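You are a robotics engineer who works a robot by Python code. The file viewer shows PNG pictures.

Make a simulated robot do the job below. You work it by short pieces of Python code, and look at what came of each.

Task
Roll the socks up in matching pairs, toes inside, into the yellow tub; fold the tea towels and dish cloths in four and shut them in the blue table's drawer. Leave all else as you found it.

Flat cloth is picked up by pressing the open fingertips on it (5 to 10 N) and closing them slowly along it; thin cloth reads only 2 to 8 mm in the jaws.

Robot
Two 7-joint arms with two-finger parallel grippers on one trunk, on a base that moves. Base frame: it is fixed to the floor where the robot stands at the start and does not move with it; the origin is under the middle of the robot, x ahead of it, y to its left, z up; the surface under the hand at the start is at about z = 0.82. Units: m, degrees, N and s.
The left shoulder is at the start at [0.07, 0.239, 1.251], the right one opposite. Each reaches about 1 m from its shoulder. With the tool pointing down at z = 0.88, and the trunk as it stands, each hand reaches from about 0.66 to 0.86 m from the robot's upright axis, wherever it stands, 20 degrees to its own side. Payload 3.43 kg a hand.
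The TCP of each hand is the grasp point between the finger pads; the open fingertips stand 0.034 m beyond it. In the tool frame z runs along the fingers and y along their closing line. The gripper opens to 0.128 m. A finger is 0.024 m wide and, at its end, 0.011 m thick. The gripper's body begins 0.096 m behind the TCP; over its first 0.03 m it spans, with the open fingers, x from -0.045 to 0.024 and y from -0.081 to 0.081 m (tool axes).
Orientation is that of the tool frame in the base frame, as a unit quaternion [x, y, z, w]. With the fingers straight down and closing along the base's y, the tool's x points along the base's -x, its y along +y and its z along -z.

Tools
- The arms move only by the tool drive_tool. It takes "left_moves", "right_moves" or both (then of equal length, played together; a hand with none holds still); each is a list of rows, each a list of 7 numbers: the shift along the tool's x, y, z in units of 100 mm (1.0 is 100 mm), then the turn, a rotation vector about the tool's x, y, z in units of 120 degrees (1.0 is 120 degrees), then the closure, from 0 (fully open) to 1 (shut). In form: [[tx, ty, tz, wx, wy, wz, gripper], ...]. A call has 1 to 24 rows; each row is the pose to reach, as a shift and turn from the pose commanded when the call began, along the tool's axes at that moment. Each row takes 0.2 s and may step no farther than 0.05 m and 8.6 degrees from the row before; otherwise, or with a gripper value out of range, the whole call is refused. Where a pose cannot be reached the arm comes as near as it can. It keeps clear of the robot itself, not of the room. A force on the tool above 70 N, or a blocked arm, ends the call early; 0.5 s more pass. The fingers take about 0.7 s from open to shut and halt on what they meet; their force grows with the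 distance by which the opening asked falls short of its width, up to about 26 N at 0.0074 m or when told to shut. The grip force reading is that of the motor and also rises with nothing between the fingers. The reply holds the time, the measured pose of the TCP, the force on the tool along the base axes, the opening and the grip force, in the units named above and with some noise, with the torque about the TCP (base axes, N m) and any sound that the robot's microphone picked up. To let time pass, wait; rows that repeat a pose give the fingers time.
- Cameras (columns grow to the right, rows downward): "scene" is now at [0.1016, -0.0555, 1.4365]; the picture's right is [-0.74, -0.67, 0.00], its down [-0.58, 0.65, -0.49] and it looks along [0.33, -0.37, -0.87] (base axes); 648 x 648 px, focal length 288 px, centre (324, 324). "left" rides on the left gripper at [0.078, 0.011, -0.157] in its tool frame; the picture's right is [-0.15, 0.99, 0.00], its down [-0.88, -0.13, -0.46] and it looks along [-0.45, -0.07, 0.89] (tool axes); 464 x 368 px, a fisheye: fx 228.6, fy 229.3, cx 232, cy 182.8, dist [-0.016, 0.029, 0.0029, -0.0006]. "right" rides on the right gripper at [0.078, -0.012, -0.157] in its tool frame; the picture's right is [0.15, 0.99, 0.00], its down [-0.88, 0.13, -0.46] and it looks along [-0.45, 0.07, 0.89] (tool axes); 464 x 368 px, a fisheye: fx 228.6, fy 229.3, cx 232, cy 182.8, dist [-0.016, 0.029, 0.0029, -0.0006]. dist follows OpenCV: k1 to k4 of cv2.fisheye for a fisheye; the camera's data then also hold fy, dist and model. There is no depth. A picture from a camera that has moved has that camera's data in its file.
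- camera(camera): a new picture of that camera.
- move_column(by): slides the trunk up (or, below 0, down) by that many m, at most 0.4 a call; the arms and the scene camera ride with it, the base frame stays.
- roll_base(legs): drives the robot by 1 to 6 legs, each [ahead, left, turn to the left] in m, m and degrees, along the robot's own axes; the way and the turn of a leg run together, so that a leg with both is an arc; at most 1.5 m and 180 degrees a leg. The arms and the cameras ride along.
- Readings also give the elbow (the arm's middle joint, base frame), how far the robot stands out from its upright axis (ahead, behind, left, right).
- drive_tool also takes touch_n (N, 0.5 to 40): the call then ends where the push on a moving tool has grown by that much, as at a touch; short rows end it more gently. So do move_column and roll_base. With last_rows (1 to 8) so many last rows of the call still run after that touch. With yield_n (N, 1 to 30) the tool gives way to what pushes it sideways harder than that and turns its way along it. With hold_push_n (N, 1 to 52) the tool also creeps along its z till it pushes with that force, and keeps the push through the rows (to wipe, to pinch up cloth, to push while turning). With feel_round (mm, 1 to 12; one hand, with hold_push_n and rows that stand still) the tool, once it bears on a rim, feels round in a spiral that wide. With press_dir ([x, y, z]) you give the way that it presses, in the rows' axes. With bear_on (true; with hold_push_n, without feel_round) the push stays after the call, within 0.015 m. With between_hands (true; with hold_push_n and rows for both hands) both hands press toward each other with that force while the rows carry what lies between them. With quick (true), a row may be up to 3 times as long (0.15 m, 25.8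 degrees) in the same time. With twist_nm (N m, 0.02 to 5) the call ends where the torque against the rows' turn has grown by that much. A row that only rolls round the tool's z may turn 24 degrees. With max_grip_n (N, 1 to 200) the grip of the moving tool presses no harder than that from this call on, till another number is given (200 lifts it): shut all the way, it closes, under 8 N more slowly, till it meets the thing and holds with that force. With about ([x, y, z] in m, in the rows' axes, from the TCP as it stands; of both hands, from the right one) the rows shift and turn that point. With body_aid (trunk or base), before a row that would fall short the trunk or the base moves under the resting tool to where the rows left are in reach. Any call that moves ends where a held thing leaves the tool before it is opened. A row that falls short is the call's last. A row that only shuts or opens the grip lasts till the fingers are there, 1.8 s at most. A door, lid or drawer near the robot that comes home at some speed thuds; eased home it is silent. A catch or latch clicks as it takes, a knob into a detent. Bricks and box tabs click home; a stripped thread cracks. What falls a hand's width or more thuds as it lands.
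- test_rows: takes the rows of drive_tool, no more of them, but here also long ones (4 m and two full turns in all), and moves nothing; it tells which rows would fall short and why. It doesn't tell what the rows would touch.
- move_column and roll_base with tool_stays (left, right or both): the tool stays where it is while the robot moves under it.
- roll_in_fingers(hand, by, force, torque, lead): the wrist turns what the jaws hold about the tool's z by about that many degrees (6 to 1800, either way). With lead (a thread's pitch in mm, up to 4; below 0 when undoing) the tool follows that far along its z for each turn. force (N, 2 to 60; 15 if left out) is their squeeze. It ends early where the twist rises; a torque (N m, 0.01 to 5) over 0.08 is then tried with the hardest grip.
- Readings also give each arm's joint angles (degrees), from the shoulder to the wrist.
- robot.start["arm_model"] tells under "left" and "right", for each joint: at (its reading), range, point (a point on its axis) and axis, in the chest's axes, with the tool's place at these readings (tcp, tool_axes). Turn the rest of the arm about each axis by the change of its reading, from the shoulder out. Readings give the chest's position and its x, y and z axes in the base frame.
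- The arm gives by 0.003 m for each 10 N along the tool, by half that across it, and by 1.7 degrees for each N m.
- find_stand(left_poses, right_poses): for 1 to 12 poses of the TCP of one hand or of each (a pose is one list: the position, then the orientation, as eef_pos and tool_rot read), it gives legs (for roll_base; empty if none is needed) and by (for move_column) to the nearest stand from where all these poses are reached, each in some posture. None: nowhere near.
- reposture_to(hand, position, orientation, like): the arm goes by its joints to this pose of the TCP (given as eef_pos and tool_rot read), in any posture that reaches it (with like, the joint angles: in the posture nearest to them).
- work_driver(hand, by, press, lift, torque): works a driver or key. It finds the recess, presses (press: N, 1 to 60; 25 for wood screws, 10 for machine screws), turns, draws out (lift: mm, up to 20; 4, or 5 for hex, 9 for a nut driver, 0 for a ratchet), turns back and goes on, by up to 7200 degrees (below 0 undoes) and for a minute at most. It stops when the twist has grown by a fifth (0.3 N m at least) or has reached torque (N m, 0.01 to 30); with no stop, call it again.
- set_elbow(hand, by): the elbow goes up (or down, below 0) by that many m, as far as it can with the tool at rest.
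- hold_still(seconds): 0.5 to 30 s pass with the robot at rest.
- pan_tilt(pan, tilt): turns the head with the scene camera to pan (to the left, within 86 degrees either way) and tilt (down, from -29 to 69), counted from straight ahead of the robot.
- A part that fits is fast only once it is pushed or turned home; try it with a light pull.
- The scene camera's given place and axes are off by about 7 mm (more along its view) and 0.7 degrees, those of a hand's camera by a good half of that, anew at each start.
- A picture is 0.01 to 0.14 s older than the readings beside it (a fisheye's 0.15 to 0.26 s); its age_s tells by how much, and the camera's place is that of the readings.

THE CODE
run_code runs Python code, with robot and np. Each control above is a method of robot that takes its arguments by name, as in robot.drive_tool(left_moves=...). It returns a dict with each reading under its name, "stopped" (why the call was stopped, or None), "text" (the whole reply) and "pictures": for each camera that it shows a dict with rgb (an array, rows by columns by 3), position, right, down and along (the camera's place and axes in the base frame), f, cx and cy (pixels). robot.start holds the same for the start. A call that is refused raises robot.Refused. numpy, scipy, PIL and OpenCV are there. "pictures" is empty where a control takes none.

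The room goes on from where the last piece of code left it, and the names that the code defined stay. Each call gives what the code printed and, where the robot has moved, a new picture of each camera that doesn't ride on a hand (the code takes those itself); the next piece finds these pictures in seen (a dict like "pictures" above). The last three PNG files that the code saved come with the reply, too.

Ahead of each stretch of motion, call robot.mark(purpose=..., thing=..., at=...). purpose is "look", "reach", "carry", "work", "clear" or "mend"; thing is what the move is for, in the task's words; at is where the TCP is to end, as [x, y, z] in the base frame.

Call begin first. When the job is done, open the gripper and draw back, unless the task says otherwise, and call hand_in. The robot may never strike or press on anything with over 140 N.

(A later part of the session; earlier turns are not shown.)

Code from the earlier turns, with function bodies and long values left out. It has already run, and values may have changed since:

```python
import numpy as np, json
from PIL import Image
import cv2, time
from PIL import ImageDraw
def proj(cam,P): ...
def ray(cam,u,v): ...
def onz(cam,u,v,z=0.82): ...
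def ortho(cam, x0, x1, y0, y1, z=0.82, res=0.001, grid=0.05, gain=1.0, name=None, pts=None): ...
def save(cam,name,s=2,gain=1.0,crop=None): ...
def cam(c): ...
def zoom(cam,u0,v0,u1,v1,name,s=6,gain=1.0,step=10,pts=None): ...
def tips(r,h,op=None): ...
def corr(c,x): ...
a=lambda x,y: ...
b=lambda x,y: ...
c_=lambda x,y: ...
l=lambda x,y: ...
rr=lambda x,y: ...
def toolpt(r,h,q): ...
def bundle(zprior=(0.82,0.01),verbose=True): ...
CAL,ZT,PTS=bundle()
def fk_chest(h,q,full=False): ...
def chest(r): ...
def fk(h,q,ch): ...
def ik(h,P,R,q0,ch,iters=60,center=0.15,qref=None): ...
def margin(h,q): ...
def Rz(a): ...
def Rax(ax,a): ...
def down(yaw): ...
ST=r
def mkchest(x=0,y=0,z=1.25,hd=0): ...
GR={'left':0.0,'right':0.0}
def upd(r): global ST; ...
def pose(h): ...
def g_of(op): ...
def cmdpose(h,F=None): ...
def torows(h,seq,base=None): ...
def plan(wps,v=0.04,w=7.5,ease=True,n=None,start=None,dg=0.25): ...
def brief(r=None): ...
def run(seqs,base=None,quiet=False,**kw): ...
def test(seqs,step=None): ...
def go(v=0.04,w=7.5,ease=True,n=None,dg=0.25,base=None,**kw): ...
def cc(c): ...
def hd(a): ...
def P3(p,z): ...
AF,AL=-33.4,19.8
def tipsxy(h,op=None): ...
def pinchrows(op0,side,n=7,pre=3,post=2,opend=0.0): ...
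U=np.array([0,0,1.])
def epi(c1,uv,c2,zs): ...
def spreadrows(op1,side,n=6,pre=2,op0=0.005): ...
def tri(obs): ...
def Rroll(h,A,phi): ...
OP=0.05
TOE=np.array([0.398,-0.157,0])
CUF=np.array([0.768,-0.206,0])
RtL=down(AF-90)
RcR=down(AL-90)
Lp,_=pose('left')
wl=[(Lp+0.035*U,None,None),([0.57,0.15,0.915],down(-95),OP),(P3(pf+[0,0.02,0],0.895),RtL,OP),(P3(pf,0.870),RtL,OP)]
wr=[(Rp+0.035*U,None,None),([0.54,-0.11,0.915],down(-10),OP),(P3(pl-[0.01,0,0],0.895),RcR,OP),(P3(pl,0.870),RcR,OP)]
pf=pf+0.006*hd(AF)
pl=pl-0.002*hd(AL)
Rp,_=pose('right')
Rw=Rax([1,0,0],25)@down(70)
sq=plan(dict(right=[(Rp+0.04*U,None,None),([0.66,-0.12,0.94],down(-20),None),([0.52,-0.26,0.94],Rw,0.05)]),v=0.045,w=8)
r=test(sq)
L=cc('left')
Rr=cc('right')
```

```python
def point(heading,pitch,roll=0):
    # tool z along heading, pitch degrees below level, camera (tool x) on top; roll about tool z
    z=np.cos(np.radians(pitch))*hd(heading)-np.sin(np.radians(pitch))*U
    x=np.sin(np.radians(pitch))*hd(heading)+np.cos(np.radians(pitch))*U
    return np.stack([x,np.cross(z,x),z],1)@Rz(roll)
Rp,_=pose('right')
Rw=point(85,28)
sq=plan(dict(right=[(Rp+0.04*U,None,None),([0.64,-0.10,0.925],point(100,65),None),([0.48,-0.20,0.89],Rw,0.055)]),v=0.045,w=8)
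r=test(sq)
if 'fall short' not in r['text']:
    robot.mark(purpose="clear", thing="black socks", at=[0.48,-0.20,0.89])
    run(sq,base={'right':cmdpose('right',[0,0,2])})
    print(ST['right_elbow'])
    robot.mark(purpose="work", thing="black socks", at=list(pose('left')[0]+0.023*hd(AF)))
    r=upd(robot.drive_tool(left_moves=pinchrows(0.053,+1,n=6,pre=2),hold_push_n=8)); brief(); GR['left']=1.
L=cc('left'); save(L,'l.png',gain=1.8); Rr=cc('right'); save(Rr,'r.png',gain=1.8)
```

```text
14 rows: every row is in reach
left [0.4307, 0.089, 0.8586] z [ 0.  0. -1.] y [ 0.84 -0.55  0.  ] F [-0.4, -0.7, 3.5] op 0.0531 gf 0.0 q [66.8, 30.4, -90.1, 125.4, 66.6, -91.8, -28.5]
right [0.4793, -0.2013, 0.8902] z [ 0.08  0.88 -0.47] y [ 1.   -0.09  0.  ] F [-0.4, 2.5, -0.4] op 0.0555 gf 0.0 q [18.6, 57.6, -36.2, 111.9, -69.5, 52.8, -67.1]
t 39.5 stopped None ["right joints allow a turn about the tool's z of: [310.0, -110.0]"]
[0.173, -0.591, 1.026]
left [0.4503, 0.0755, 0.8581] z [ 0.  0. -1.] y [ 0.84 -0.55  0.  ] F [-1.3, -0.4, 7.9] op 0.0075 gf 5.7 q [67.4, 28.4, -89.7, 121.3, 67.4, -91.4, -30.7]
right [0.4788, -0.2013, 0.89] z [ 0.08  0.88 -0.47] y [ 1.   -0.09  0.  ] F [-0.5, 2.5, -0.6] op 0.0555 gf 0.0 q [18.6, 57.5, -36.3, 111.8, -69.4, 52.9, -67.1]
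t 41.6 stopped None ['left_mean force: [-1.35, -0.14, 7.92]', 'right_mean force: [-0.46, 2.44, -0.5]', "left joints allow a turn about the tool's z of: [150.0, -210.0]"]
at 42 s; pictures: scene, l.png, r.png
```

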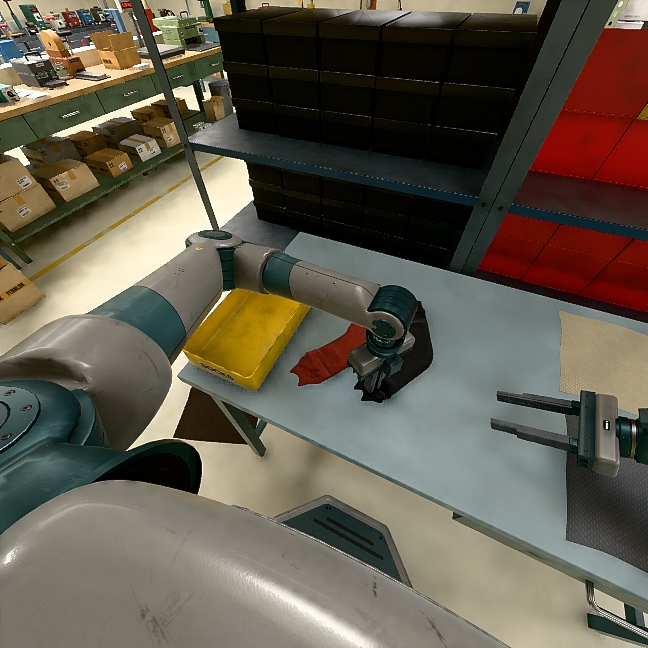

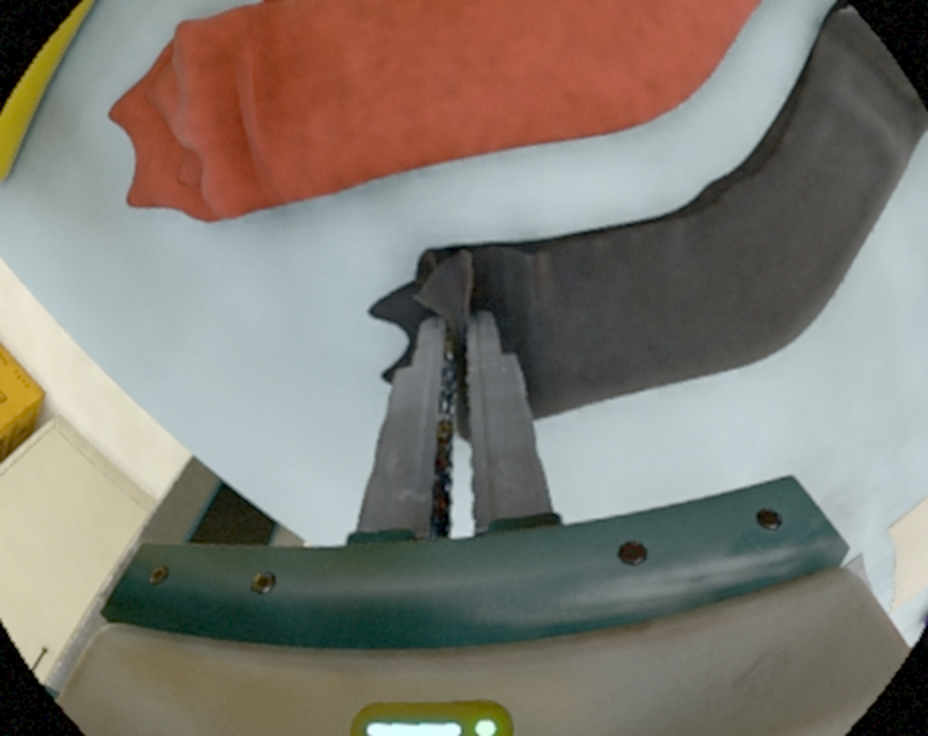

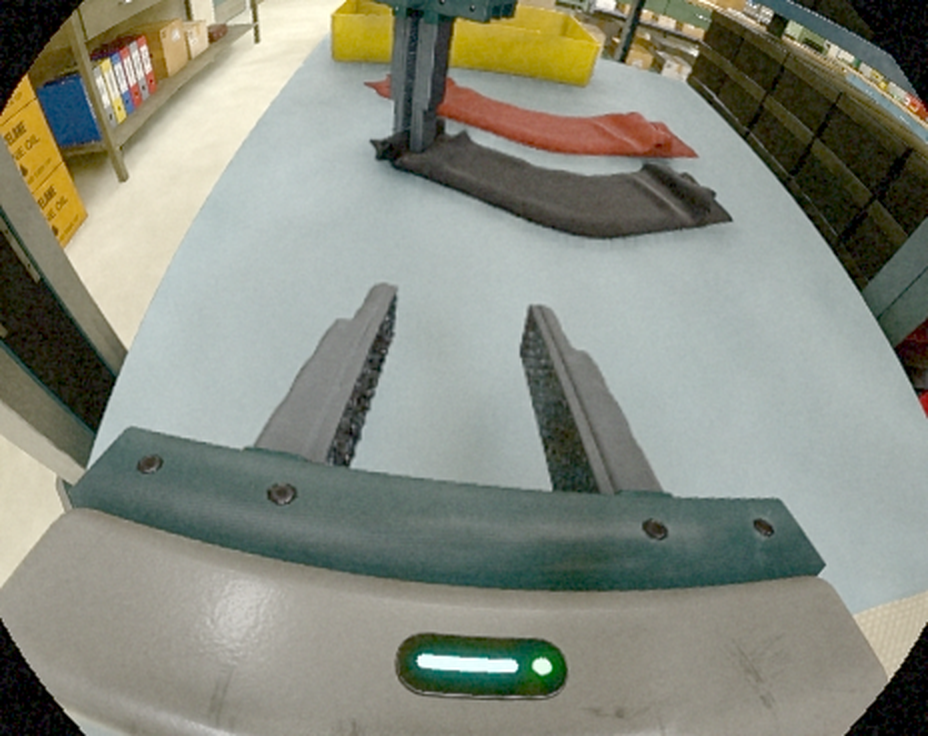

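```python
r=robot.camera(camera='left'); print({k:v for k,v in r.items() if k not in('pictures',)})
L=cc('left'); Rr=cc('right')
zoom(L,160,100,300,230,'l.png',s=7,gain=2.2,step=0); zoom(Rr,160,20,380,130,'r.png',s=5,gain=1.8,step=0)
```

```text
{'stopped': None, 'text': 'taken', 'taken': ''}
at 42 s; pictures: l.png, r.png
```

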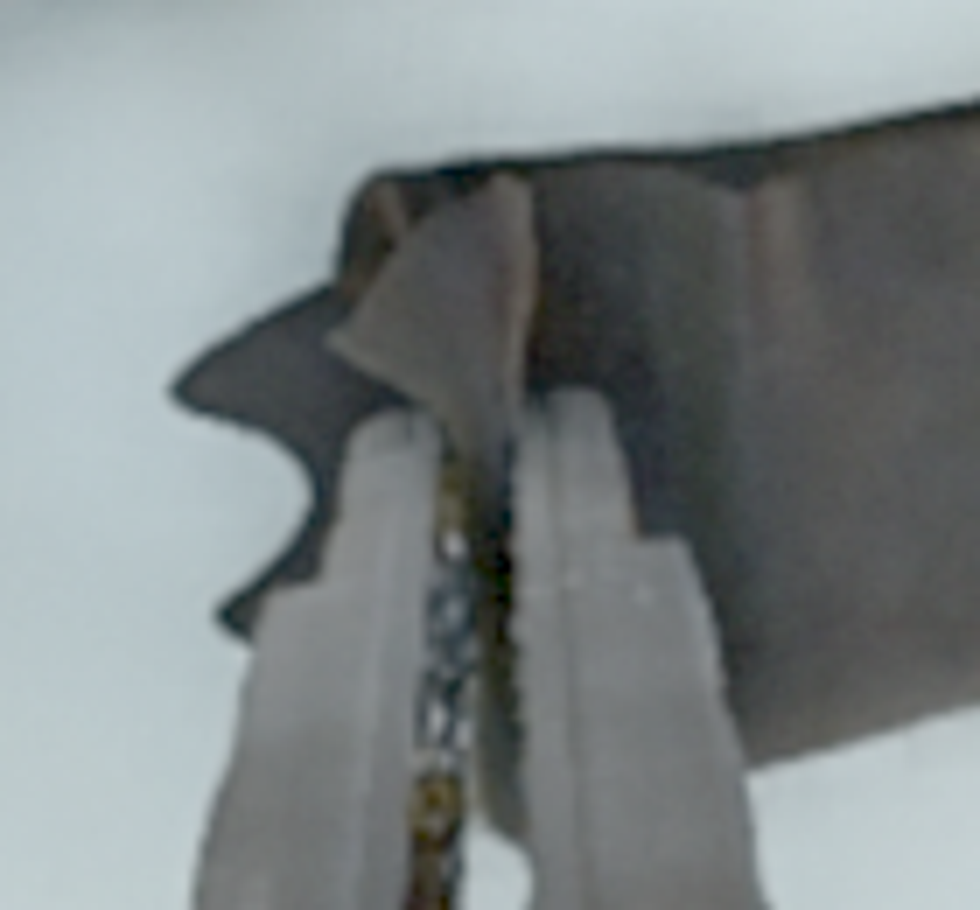

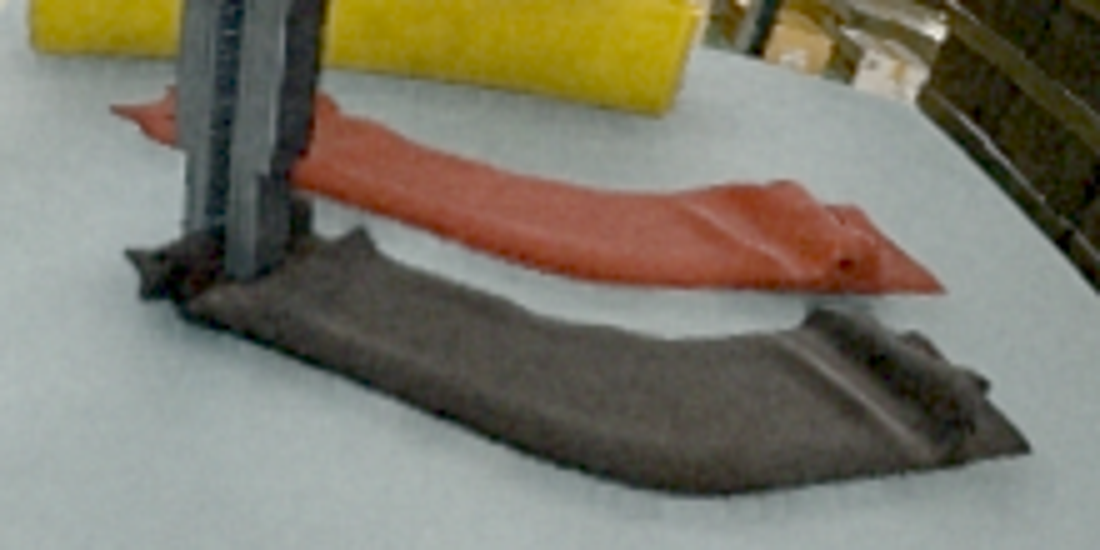

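```python
ZS=0.8205  # table top (fingertip on bare table)
def tp(O,A,s,h,phi,op=None,lat=0.0):
    R=Rroll('left',A,phi); tip=P3(O,ZS)+s*hd(A)+lat*hd(A+90)+h*U
    return (tip-0.034*R[:,2],R,op)
def look(gain=1.9,rc=(130,10,400,150)):
    global L,Rr
    L=cc('left'); Rr=cc('right'); save(L,'l.png',gain=gain); zoom(Rr,*rc,'r.png',s=4,gain=gain,step=0)
O=pose('left')[0].copy()
sq=plan(dict(left=[tp(O,AF,0.004,0.022,12),tp(O,AF,0.025,0.036,38),tp(O,AF,0.047,0.026,55)]),v=0.02,w=7)
test(sq)
robot.mark(purpose="work", thing="black socks", at=list(sq['left'][-1][0]))
run(sq,base={'left':cmdpose('left',[0,0,7.5])}); look()
```

```text
9 rows: every row is in reach
left [0.5138, 0.0343, 0.8663] z [-0.68  0.45 -0.58] y [ 0.48 -0.32 -0.82] F [-0.5, 0.9, -1.8] op 0.0069 gf 4.9 q [77.9, -5.1, -114.5, 51.3, 117.0, -114.5, -65.7]
right [0.4791, -0.2014, 0.8899] z [ 0.08  0.88 -0.47] y [ 1.   -0.09  0.  ] F [-0.2, 1.7, -0.8] op 0.0555 gf 0.0 q [18.6, 57.6, -36.3, 112.0, -69.6, 52.7, -66.9]
t 44.6 stopped None ["left joints allow a turn about the tool's z of: [100.0, -250.0]"]
at 45 s; pictures: scene, l.png, r.png
```

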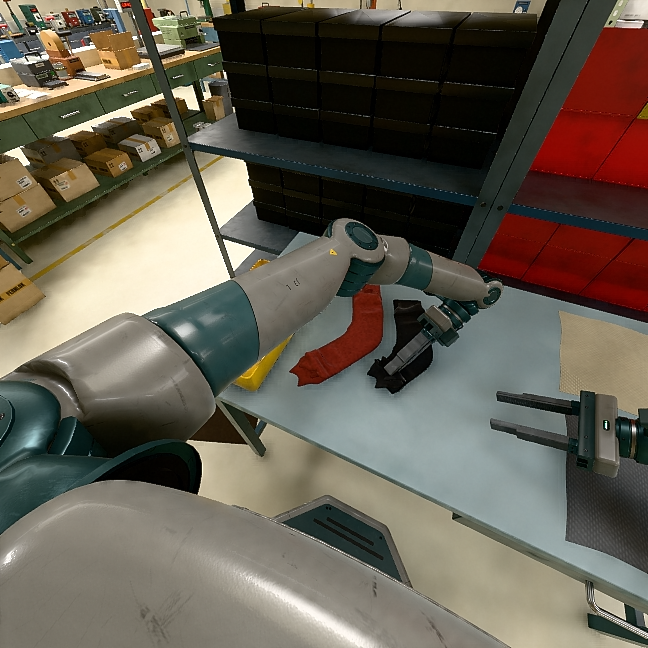

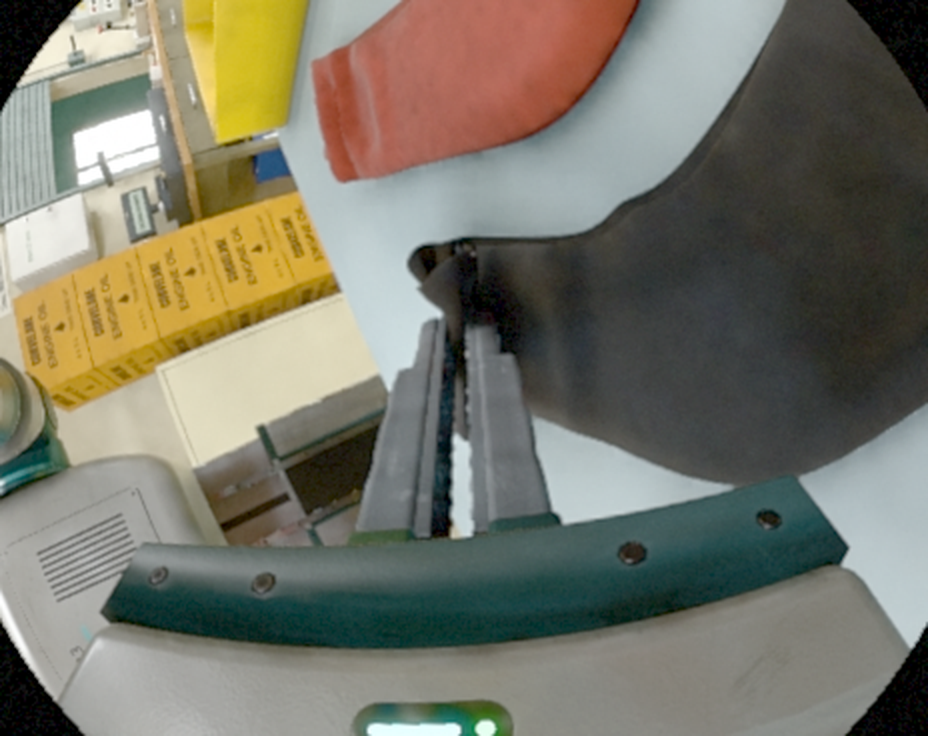

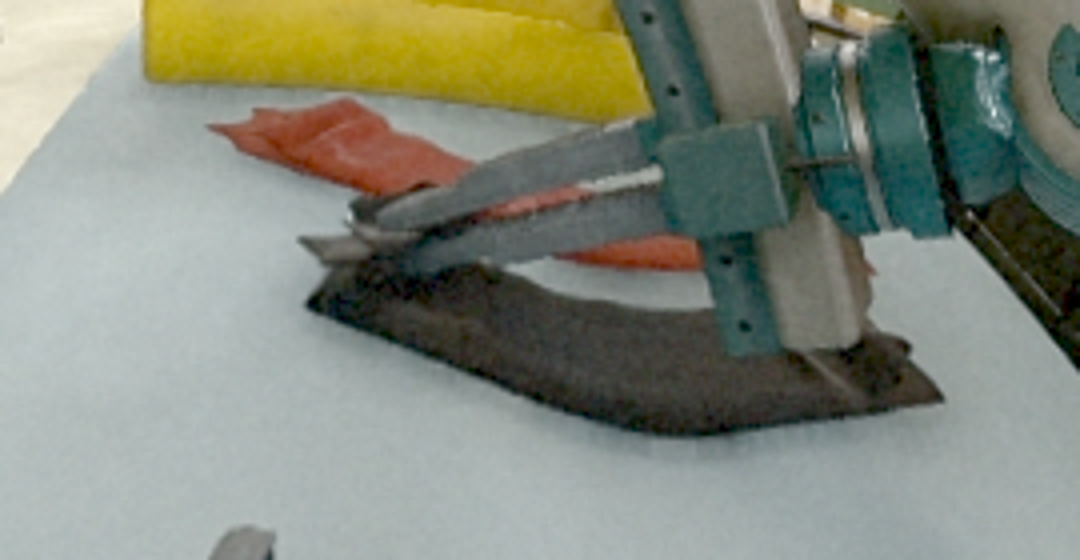

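```python
S=cc('scene'); zoom(S,350,330,450,410,'a.png',s=10,gain=2.0,step=0)
zoom(L,170,100,330,230,'l.png',s=6,gain=2.4,step=0); zoom(Rr,190,45,280,105,'r.png',s=10,gain=2.2,step=0)
print(sq['left'][-1][2], torows('left',sq['left'][-1:]))
```

```text
1.0 [[-0.005570245833329921, -0.002405760516246444, 0.008615932186595128, 0.0019614053962838693, 0.0018158838926130038, -0.0010055805657293469, 1.0]]
at 45 s; pictures: a.png, l.png, r.png
```

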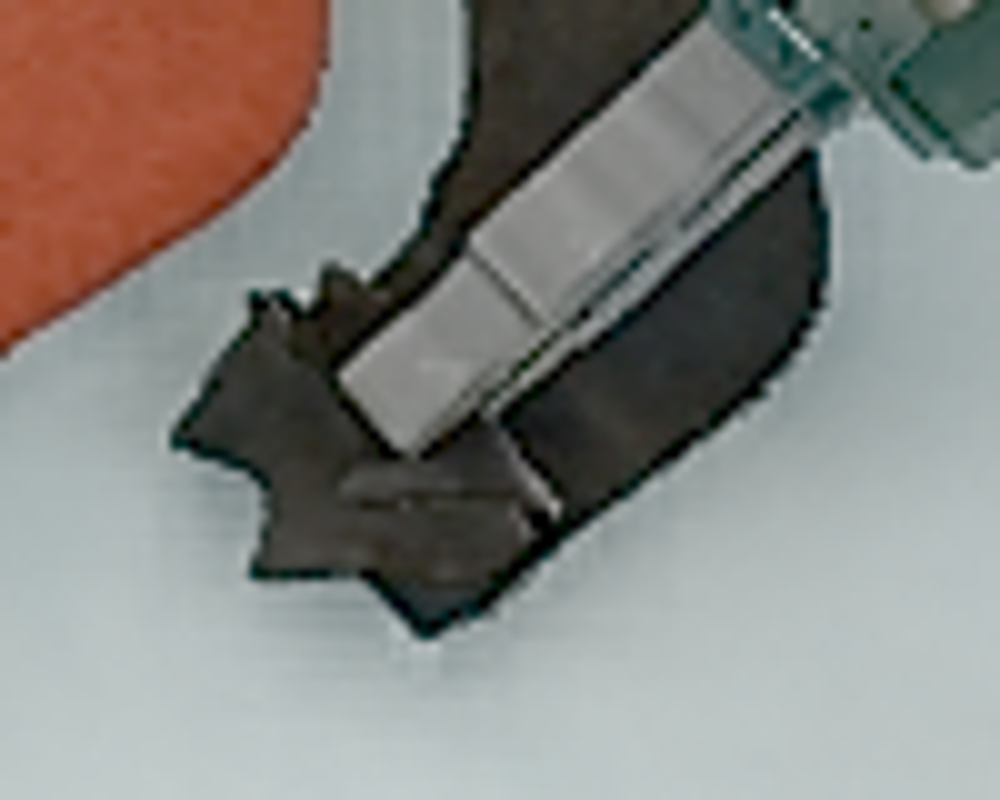

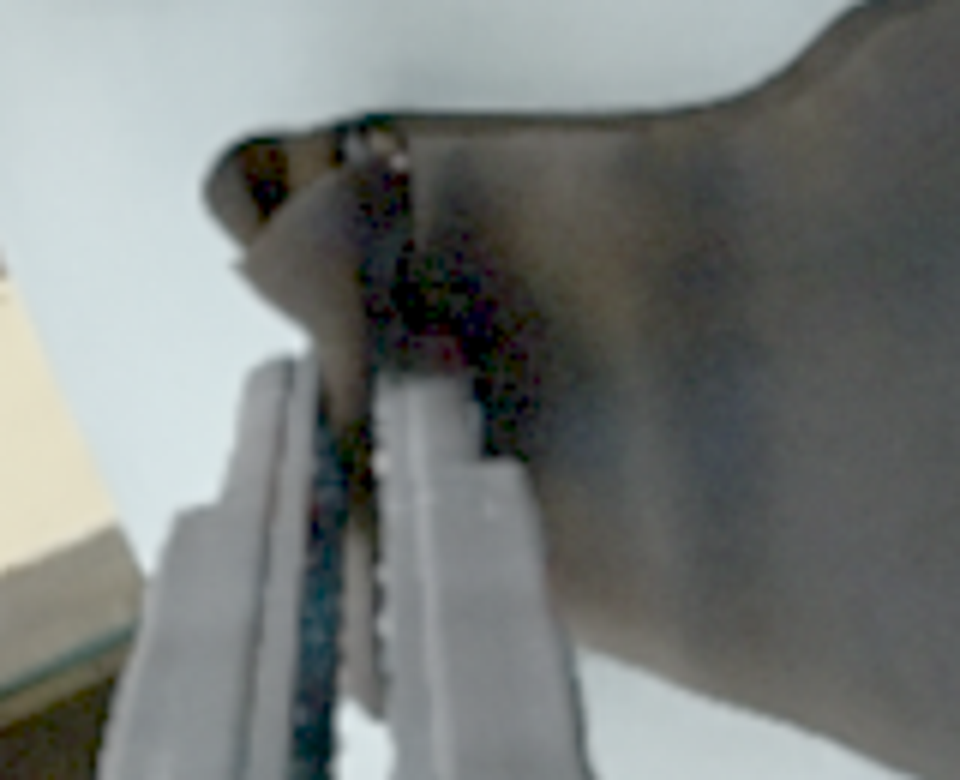

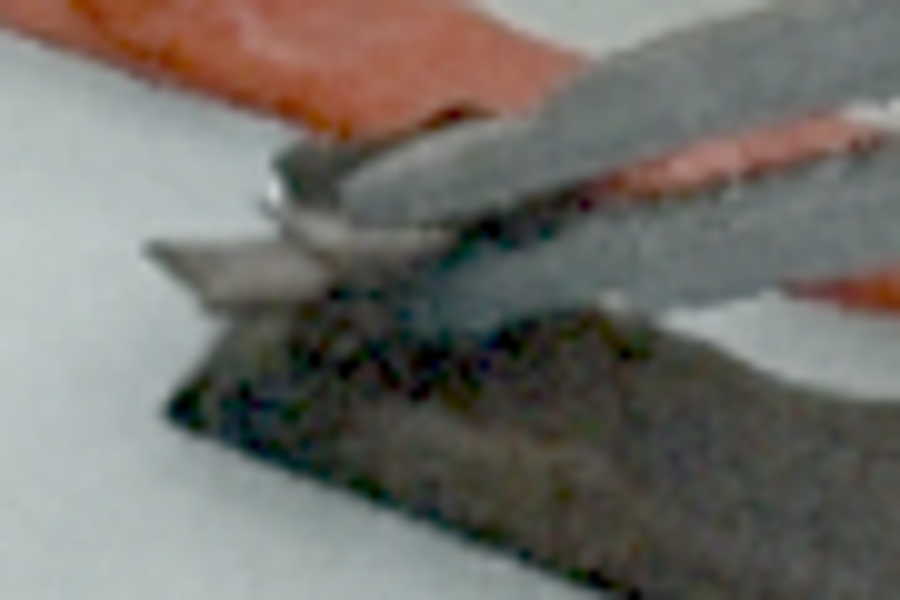

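```python
sq=plan(dict(left=[tp(O,AF,0.058,0.020,55),tp(O,AF,0.054,0.026,55,0.022),tp(O,AF,0.078,0.044,53,0.026),tp(O,AF,0.065,0.062,25,0.04),tp(O,AF,0.035,0.062,-10,0.055)]),v=0.02,w=8,dg=0.07)
run(sq); look()
S=cc('scene'); zoom(S,330,320,450,420,'a.png',s=8,gain=2.0,step=0)
```

```text
left [0.4742, 0.0606, 0.9162] z [ 0.14 -0.09 -0.99] y [ 0.82 -0.55  0.17] F [0.3, -2.0, 0.8] op 0.0561 gf 0.0 q [98.7, 23.9, -118.6, 126.5, 70.7, -62.1, -16.4]
right [0.4791, -0.2012, 0.8899] z [ 0.08  0.88 -0.47] y [ 1.   -0.09  0.  ] F [0.1, 2.0, -0.8] op 0.0555 gf 0.0 q [18.5, 57.5, -36.1, 111.9, -69.5, 52.9, -67.1]
t 48.6 stopped None ["left joints allow a turn about the tool's z of: [170.0, -200.0]"]
at 49 s; pictures: scene, l.png, r.png, a.png
```

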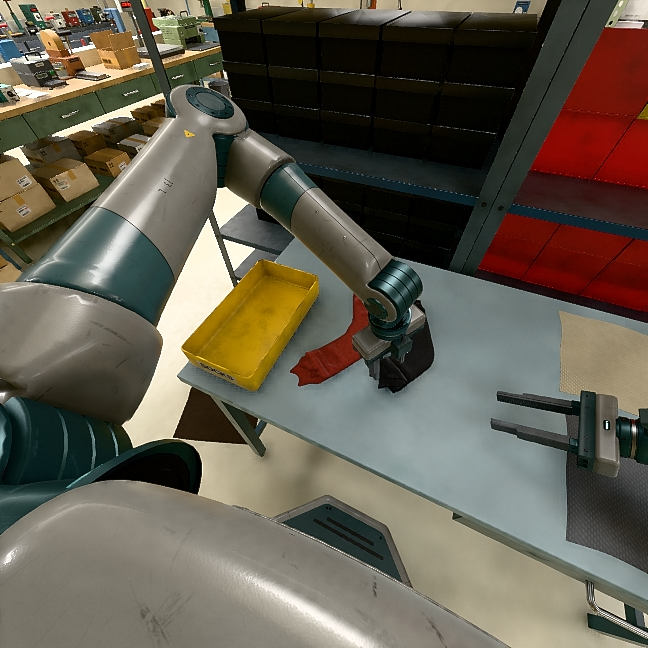

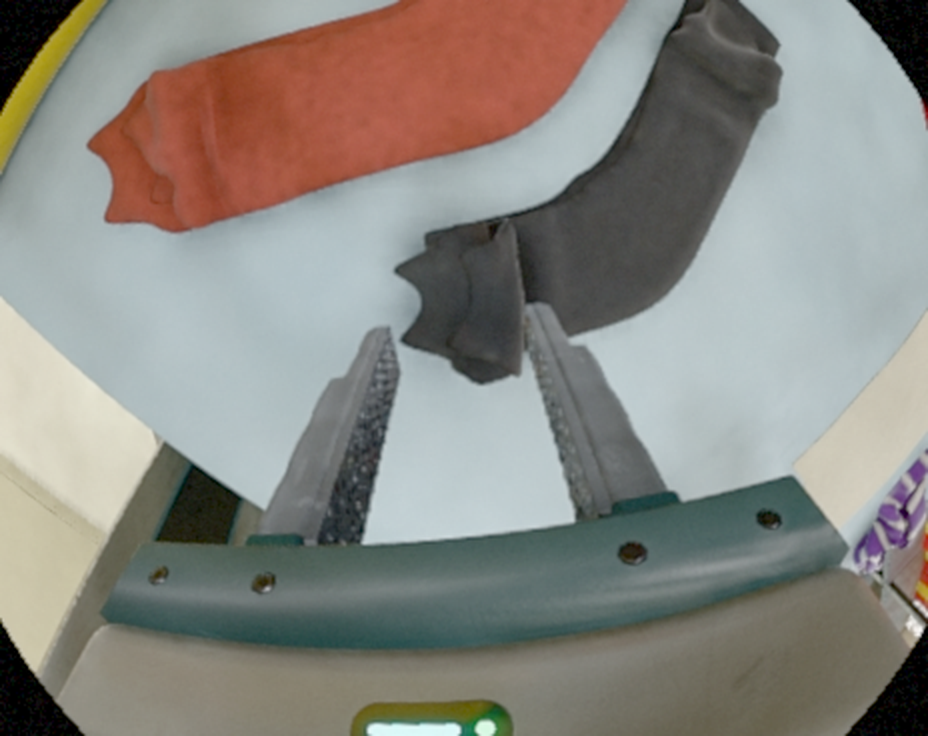

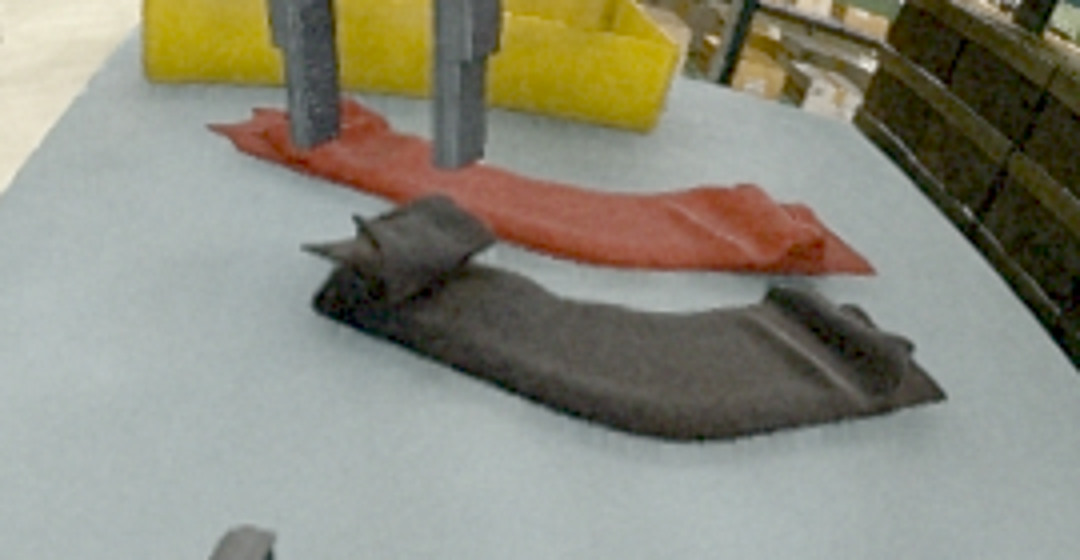

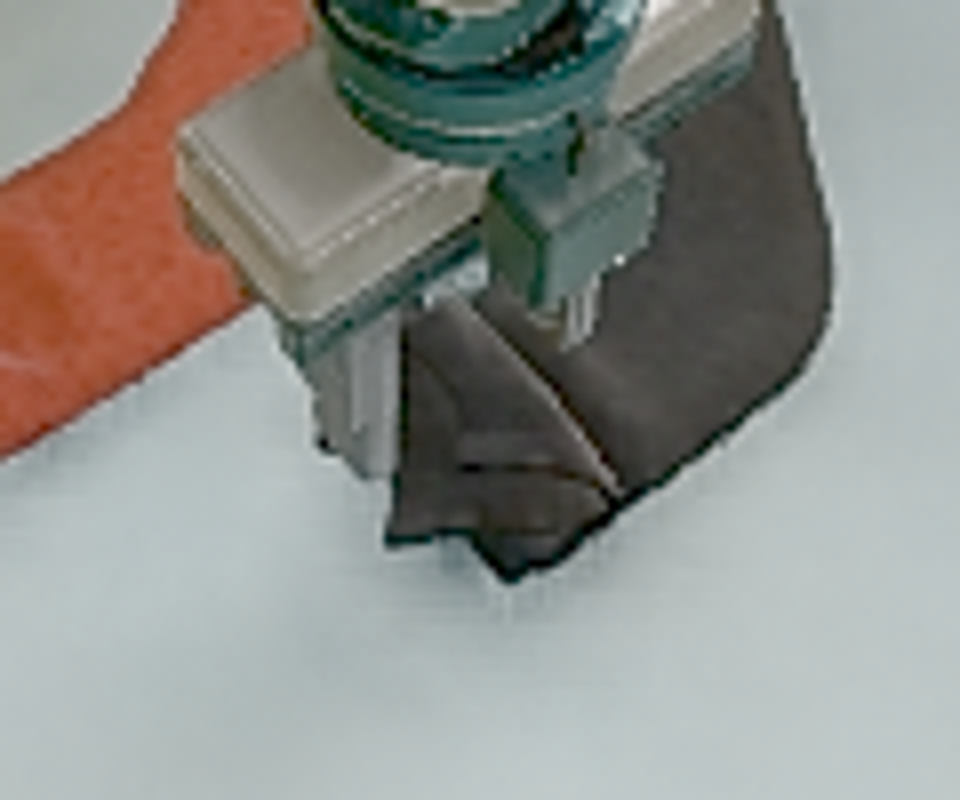

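```python
def sh(P,O_=None,A=None):
    O_=O if O_ is None else O_; A=AF if A is None else A
    d=P-P3(O_,ZS); return np.round([d@hd(A),d@hd(A+90),d[2]],4)
for n,obs in dict(rearR=[(Rr,(208,86.25)),(L,(240,191.5)),(S,(394,392.75))],pleatR=[(Rr,(253.75,69.25)),(L,(260,186.5)),(S,(407.75,381.9))],
  pleatL=[(Rr,(240,59.25)),(L,(254,110))],spikeR=[(Rr,(205.5,71.75)),(L,(200.5,170.5)),(S,(378.1,388.4))]).items():
    X,e=tri(obs); print(n,sh(X),e)
print(sh(onz(L,213,118.5,0.828)))
def orthoA(cam,O_,A,z,name,s0=-0.06,s1=0.22,l0=-0.1,l1=0.1,res=0.0003,gain=2.0):
    Wd=int((s1-s0)/res); H=int((l1-l0)/res)
    SS,LL=np.meshgrid(s0+(np.arange(Wd)+.5)*res,l1-(np.arange(H)+.5)*res)
    P=P3(O_,z)+SS[...,None]*hd(A)+LL[...,None]*hd(A+90)
    uv=proj(cam,P).astype(np.float32)
    im=cv2.remap(np.ascontiguousarray(cam['rgb']),uv[...,0]-0.5,uv[...,1]-0.5,cv2.INTER_CUBIC)
    I=Image.fromarray((255*(im/255.)**(1/gain)).astype(np.uint8)); D=ImageDraw.Draw(I,'RGBA')
    for g in np.arange(np.ceil(s0/.02)*.02,s1,.02):
        c=(g-s0)/res; D.line([(c,0),(c,H)],fill=(255,255,0,60)); D.text((c+2,2),'%.2f'%g,fill=(255,255,0,255))
    for g in np.arange(np.ceil(l0/.02)*.02,l1,.02):
        c=(l1-g)/res; D.line([(0,c),(Wd,c)],fill=(255,255,0,60)); D.text((2,c+2),'%.2f'%g,fill=(255,255,0,255))
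    I.save(name)
orthoA(L,O,AF,0.83,'a.png')
```

```text
rearR [ 0.0393 -0.0472  0.0093] [array([ 0.9, -1.8]), array([-5.1, -3.4]), array([3.4, 1. ])]
pleatR [ 0.0755 -0.0328  0.0407] [array([-17.9,   2.8]), array([11.9, -4.4]), array([ 0.3, -6.8])]
pleatL [0.0568 0.0372 0.0323] [array([6.7, 0.2]), array([-9.8,  7.4])]
spikeR [ 0.0074 -0.015   0.0101] [array([-0.3, -1. ]), array([ 2.1, -1.5]), array([-0.2,  1. ])]
[0.0289 0.0372 0.0075]
at 49 s; pictures: a.png
```

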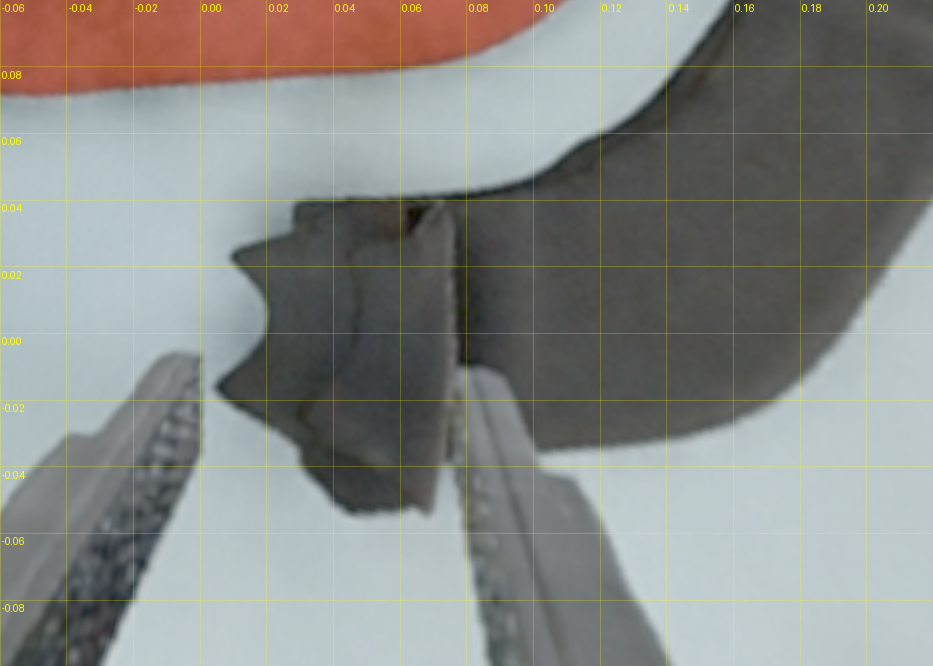

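```python
def rp(O,A,sr,hr,phi,op,lat=0.0):
    # by the inner tip corner of the rear finger
    a=np.radians(phi); return tp(O,A,sr+op/2*np.cos(a),hr-op/2*np.sin(a),phi,op,lat)
def fp(O,A,sf,hf,phi,op,lat=0.0):
    # by the inner tip corner of the front finger
    a=np.radians(phi); return tp(O,A,sf-op/2*np.cos(a),hf+op/2*np.sin(a),phi,op,lat)
sq=plan(dict(left=[rp(O,AF,-0.004,0.02,-28,0.075),rp(O,AF,0.004,0.0062,-30,0.075),rp(O,AF,0.028,0.0062,-30,0.052),rp(O,AF,0.046,0.0062,-30,0.031),rp(O,AF,0.051,0.0062,-30,0.024)]),v=0.018,w=8,dg=0.12)
test(sq)
run(sq); look()
S=cc('scene'); zoom(S,330,320,450,420,'a.png',s=8,gain=2.0,step=0)
```

```text
8 rows: every row is in reach
left [0.4867, 0.0511, 0.8626] z [ 0.41 -0.27 -0.87] y [ 0.72 -0.48  0.49] F [1.2, -2.0, 2.4] op 0.024 gf 0.7 q [86.1, 27.9, -121.5, 131.2, 31.5, -64.3, -0.6]
right [0.4791, -0.2013, 0.8899] z [ 0.08  0.88 -0.47] y [ 1.   -0.09  0.  ] F [0.1, 1.7, -0.4] op 0.0555 gf 0.1 q [18.6, 57.6, -36.5, 111.8, -69.4, 52.7, -67.3]
t 50.5 stopped None ["left joints allow a turn about the tool's z of: [200.0, -270.0]"]
at 50 s; pictures: scene, l.png, r.png, a.png
```

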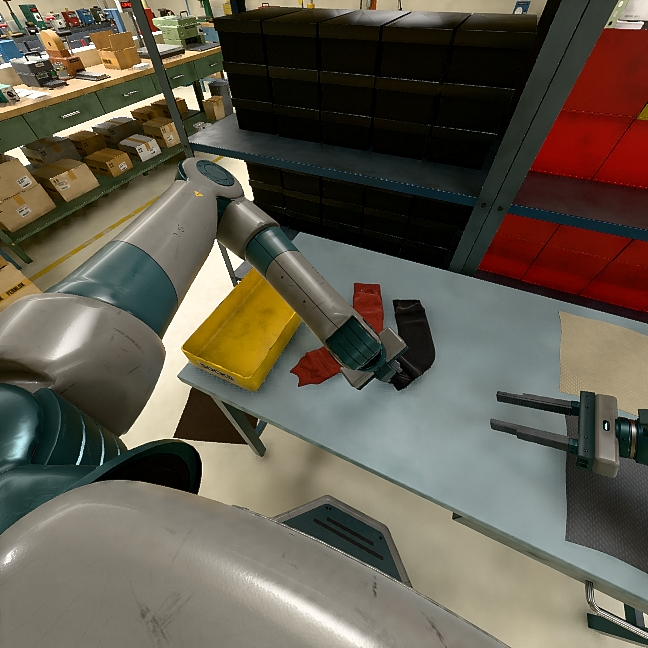

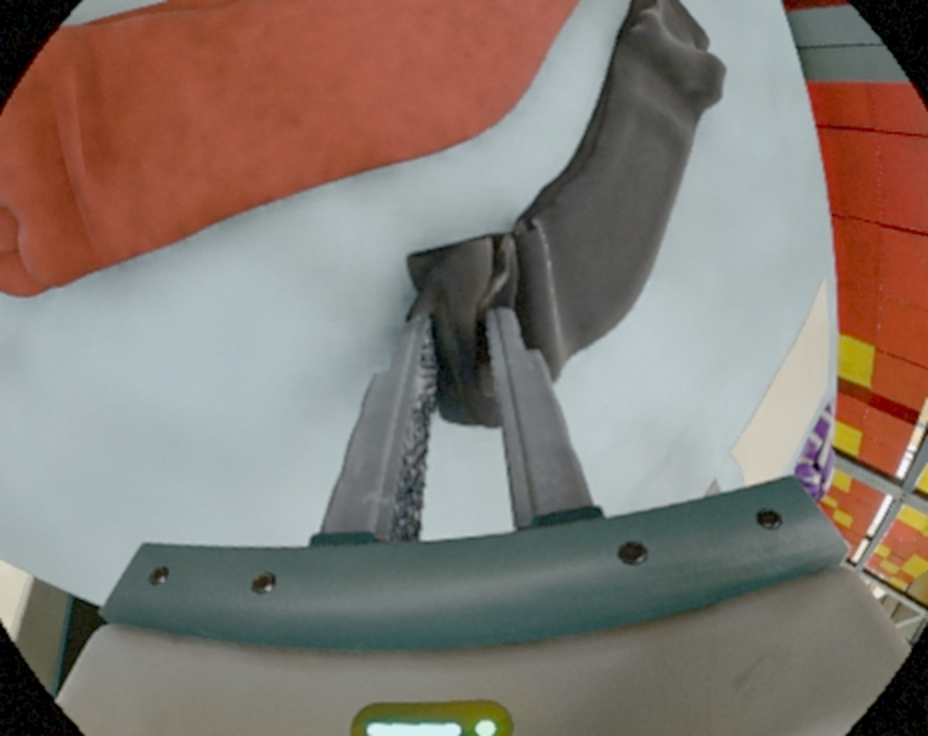

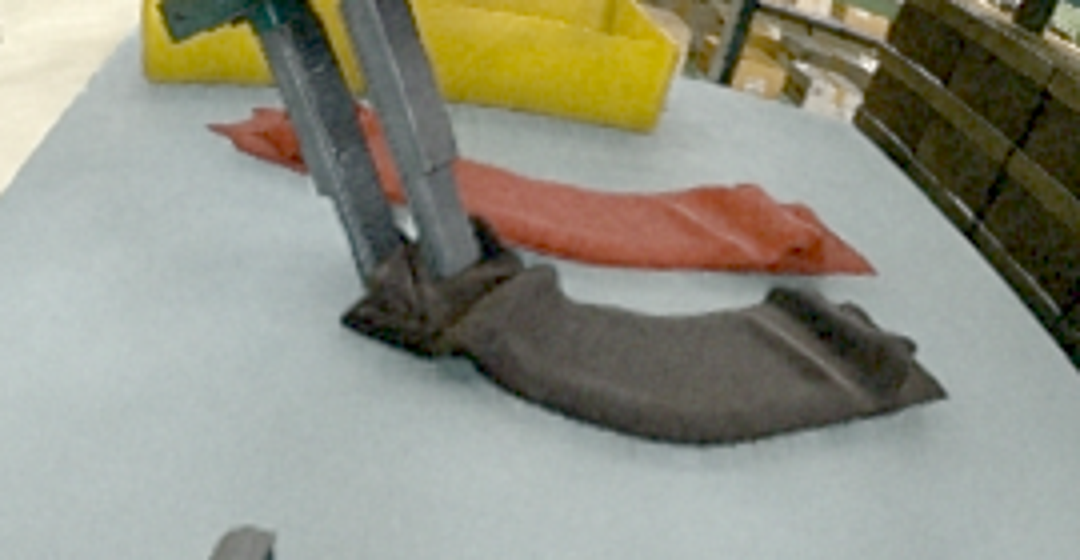

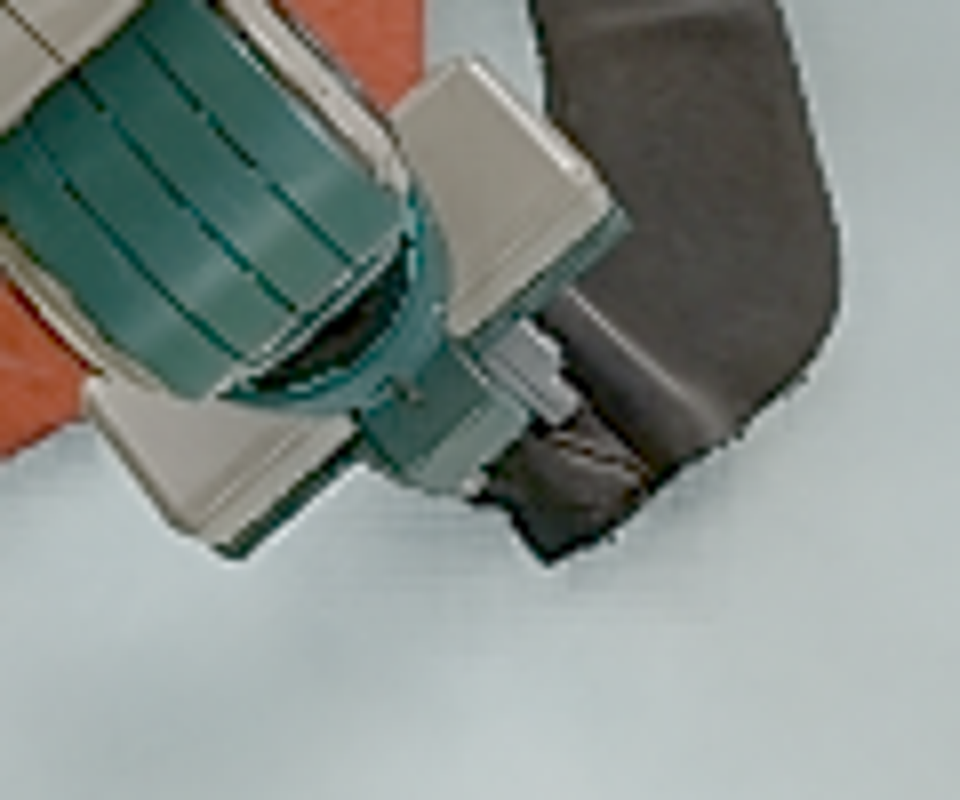

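```python
sq=plan(dict(left=[tp(O,AF,0.061,0.012,-30,0.016),tp(O,AF,0.060,0.026,-5,0.016),tp(O,AF,0.064,0.034,25,0.016),tp(O,AF,0.074,0.030,55,0.016)]),v=0.018,w=8,dg=0.05)
test(sq)
run(sq); look()
S=cc('scene'); zoom(S,330,320,450,420,'a.png',s=8,gain=2.0,step=0)
```

```text
13 rows: every row is in reach
left [0.5371, 0.019, 0.8695] z [-0.69  0.44 -0.58] y [ 0.48 -0.32 -0.82] F [-0.4, 1.7, -2.1] op 0.0162 gf 0.1 q [79.3, -12.0, -124.0, 38.6, 123.4, -115.1, -74.5]
right [0.4792, -0.2013, 0.8899] z [ 0.08  0.88 -0.47] y [ 1.   -0.09  0.  ] F [-0.1, 1.4, -0.8] op 0.0555 gf 0.2 q [18.7, 57.6, -36.5, 112.1, -69.6, 52.6, -66.9]
t 53.8 stopped None ["left joints allow a turn about the tool's z of: [90.0, -250.0]"]
at 54 s; pictures: scene, l.png, r.png, a.png
```

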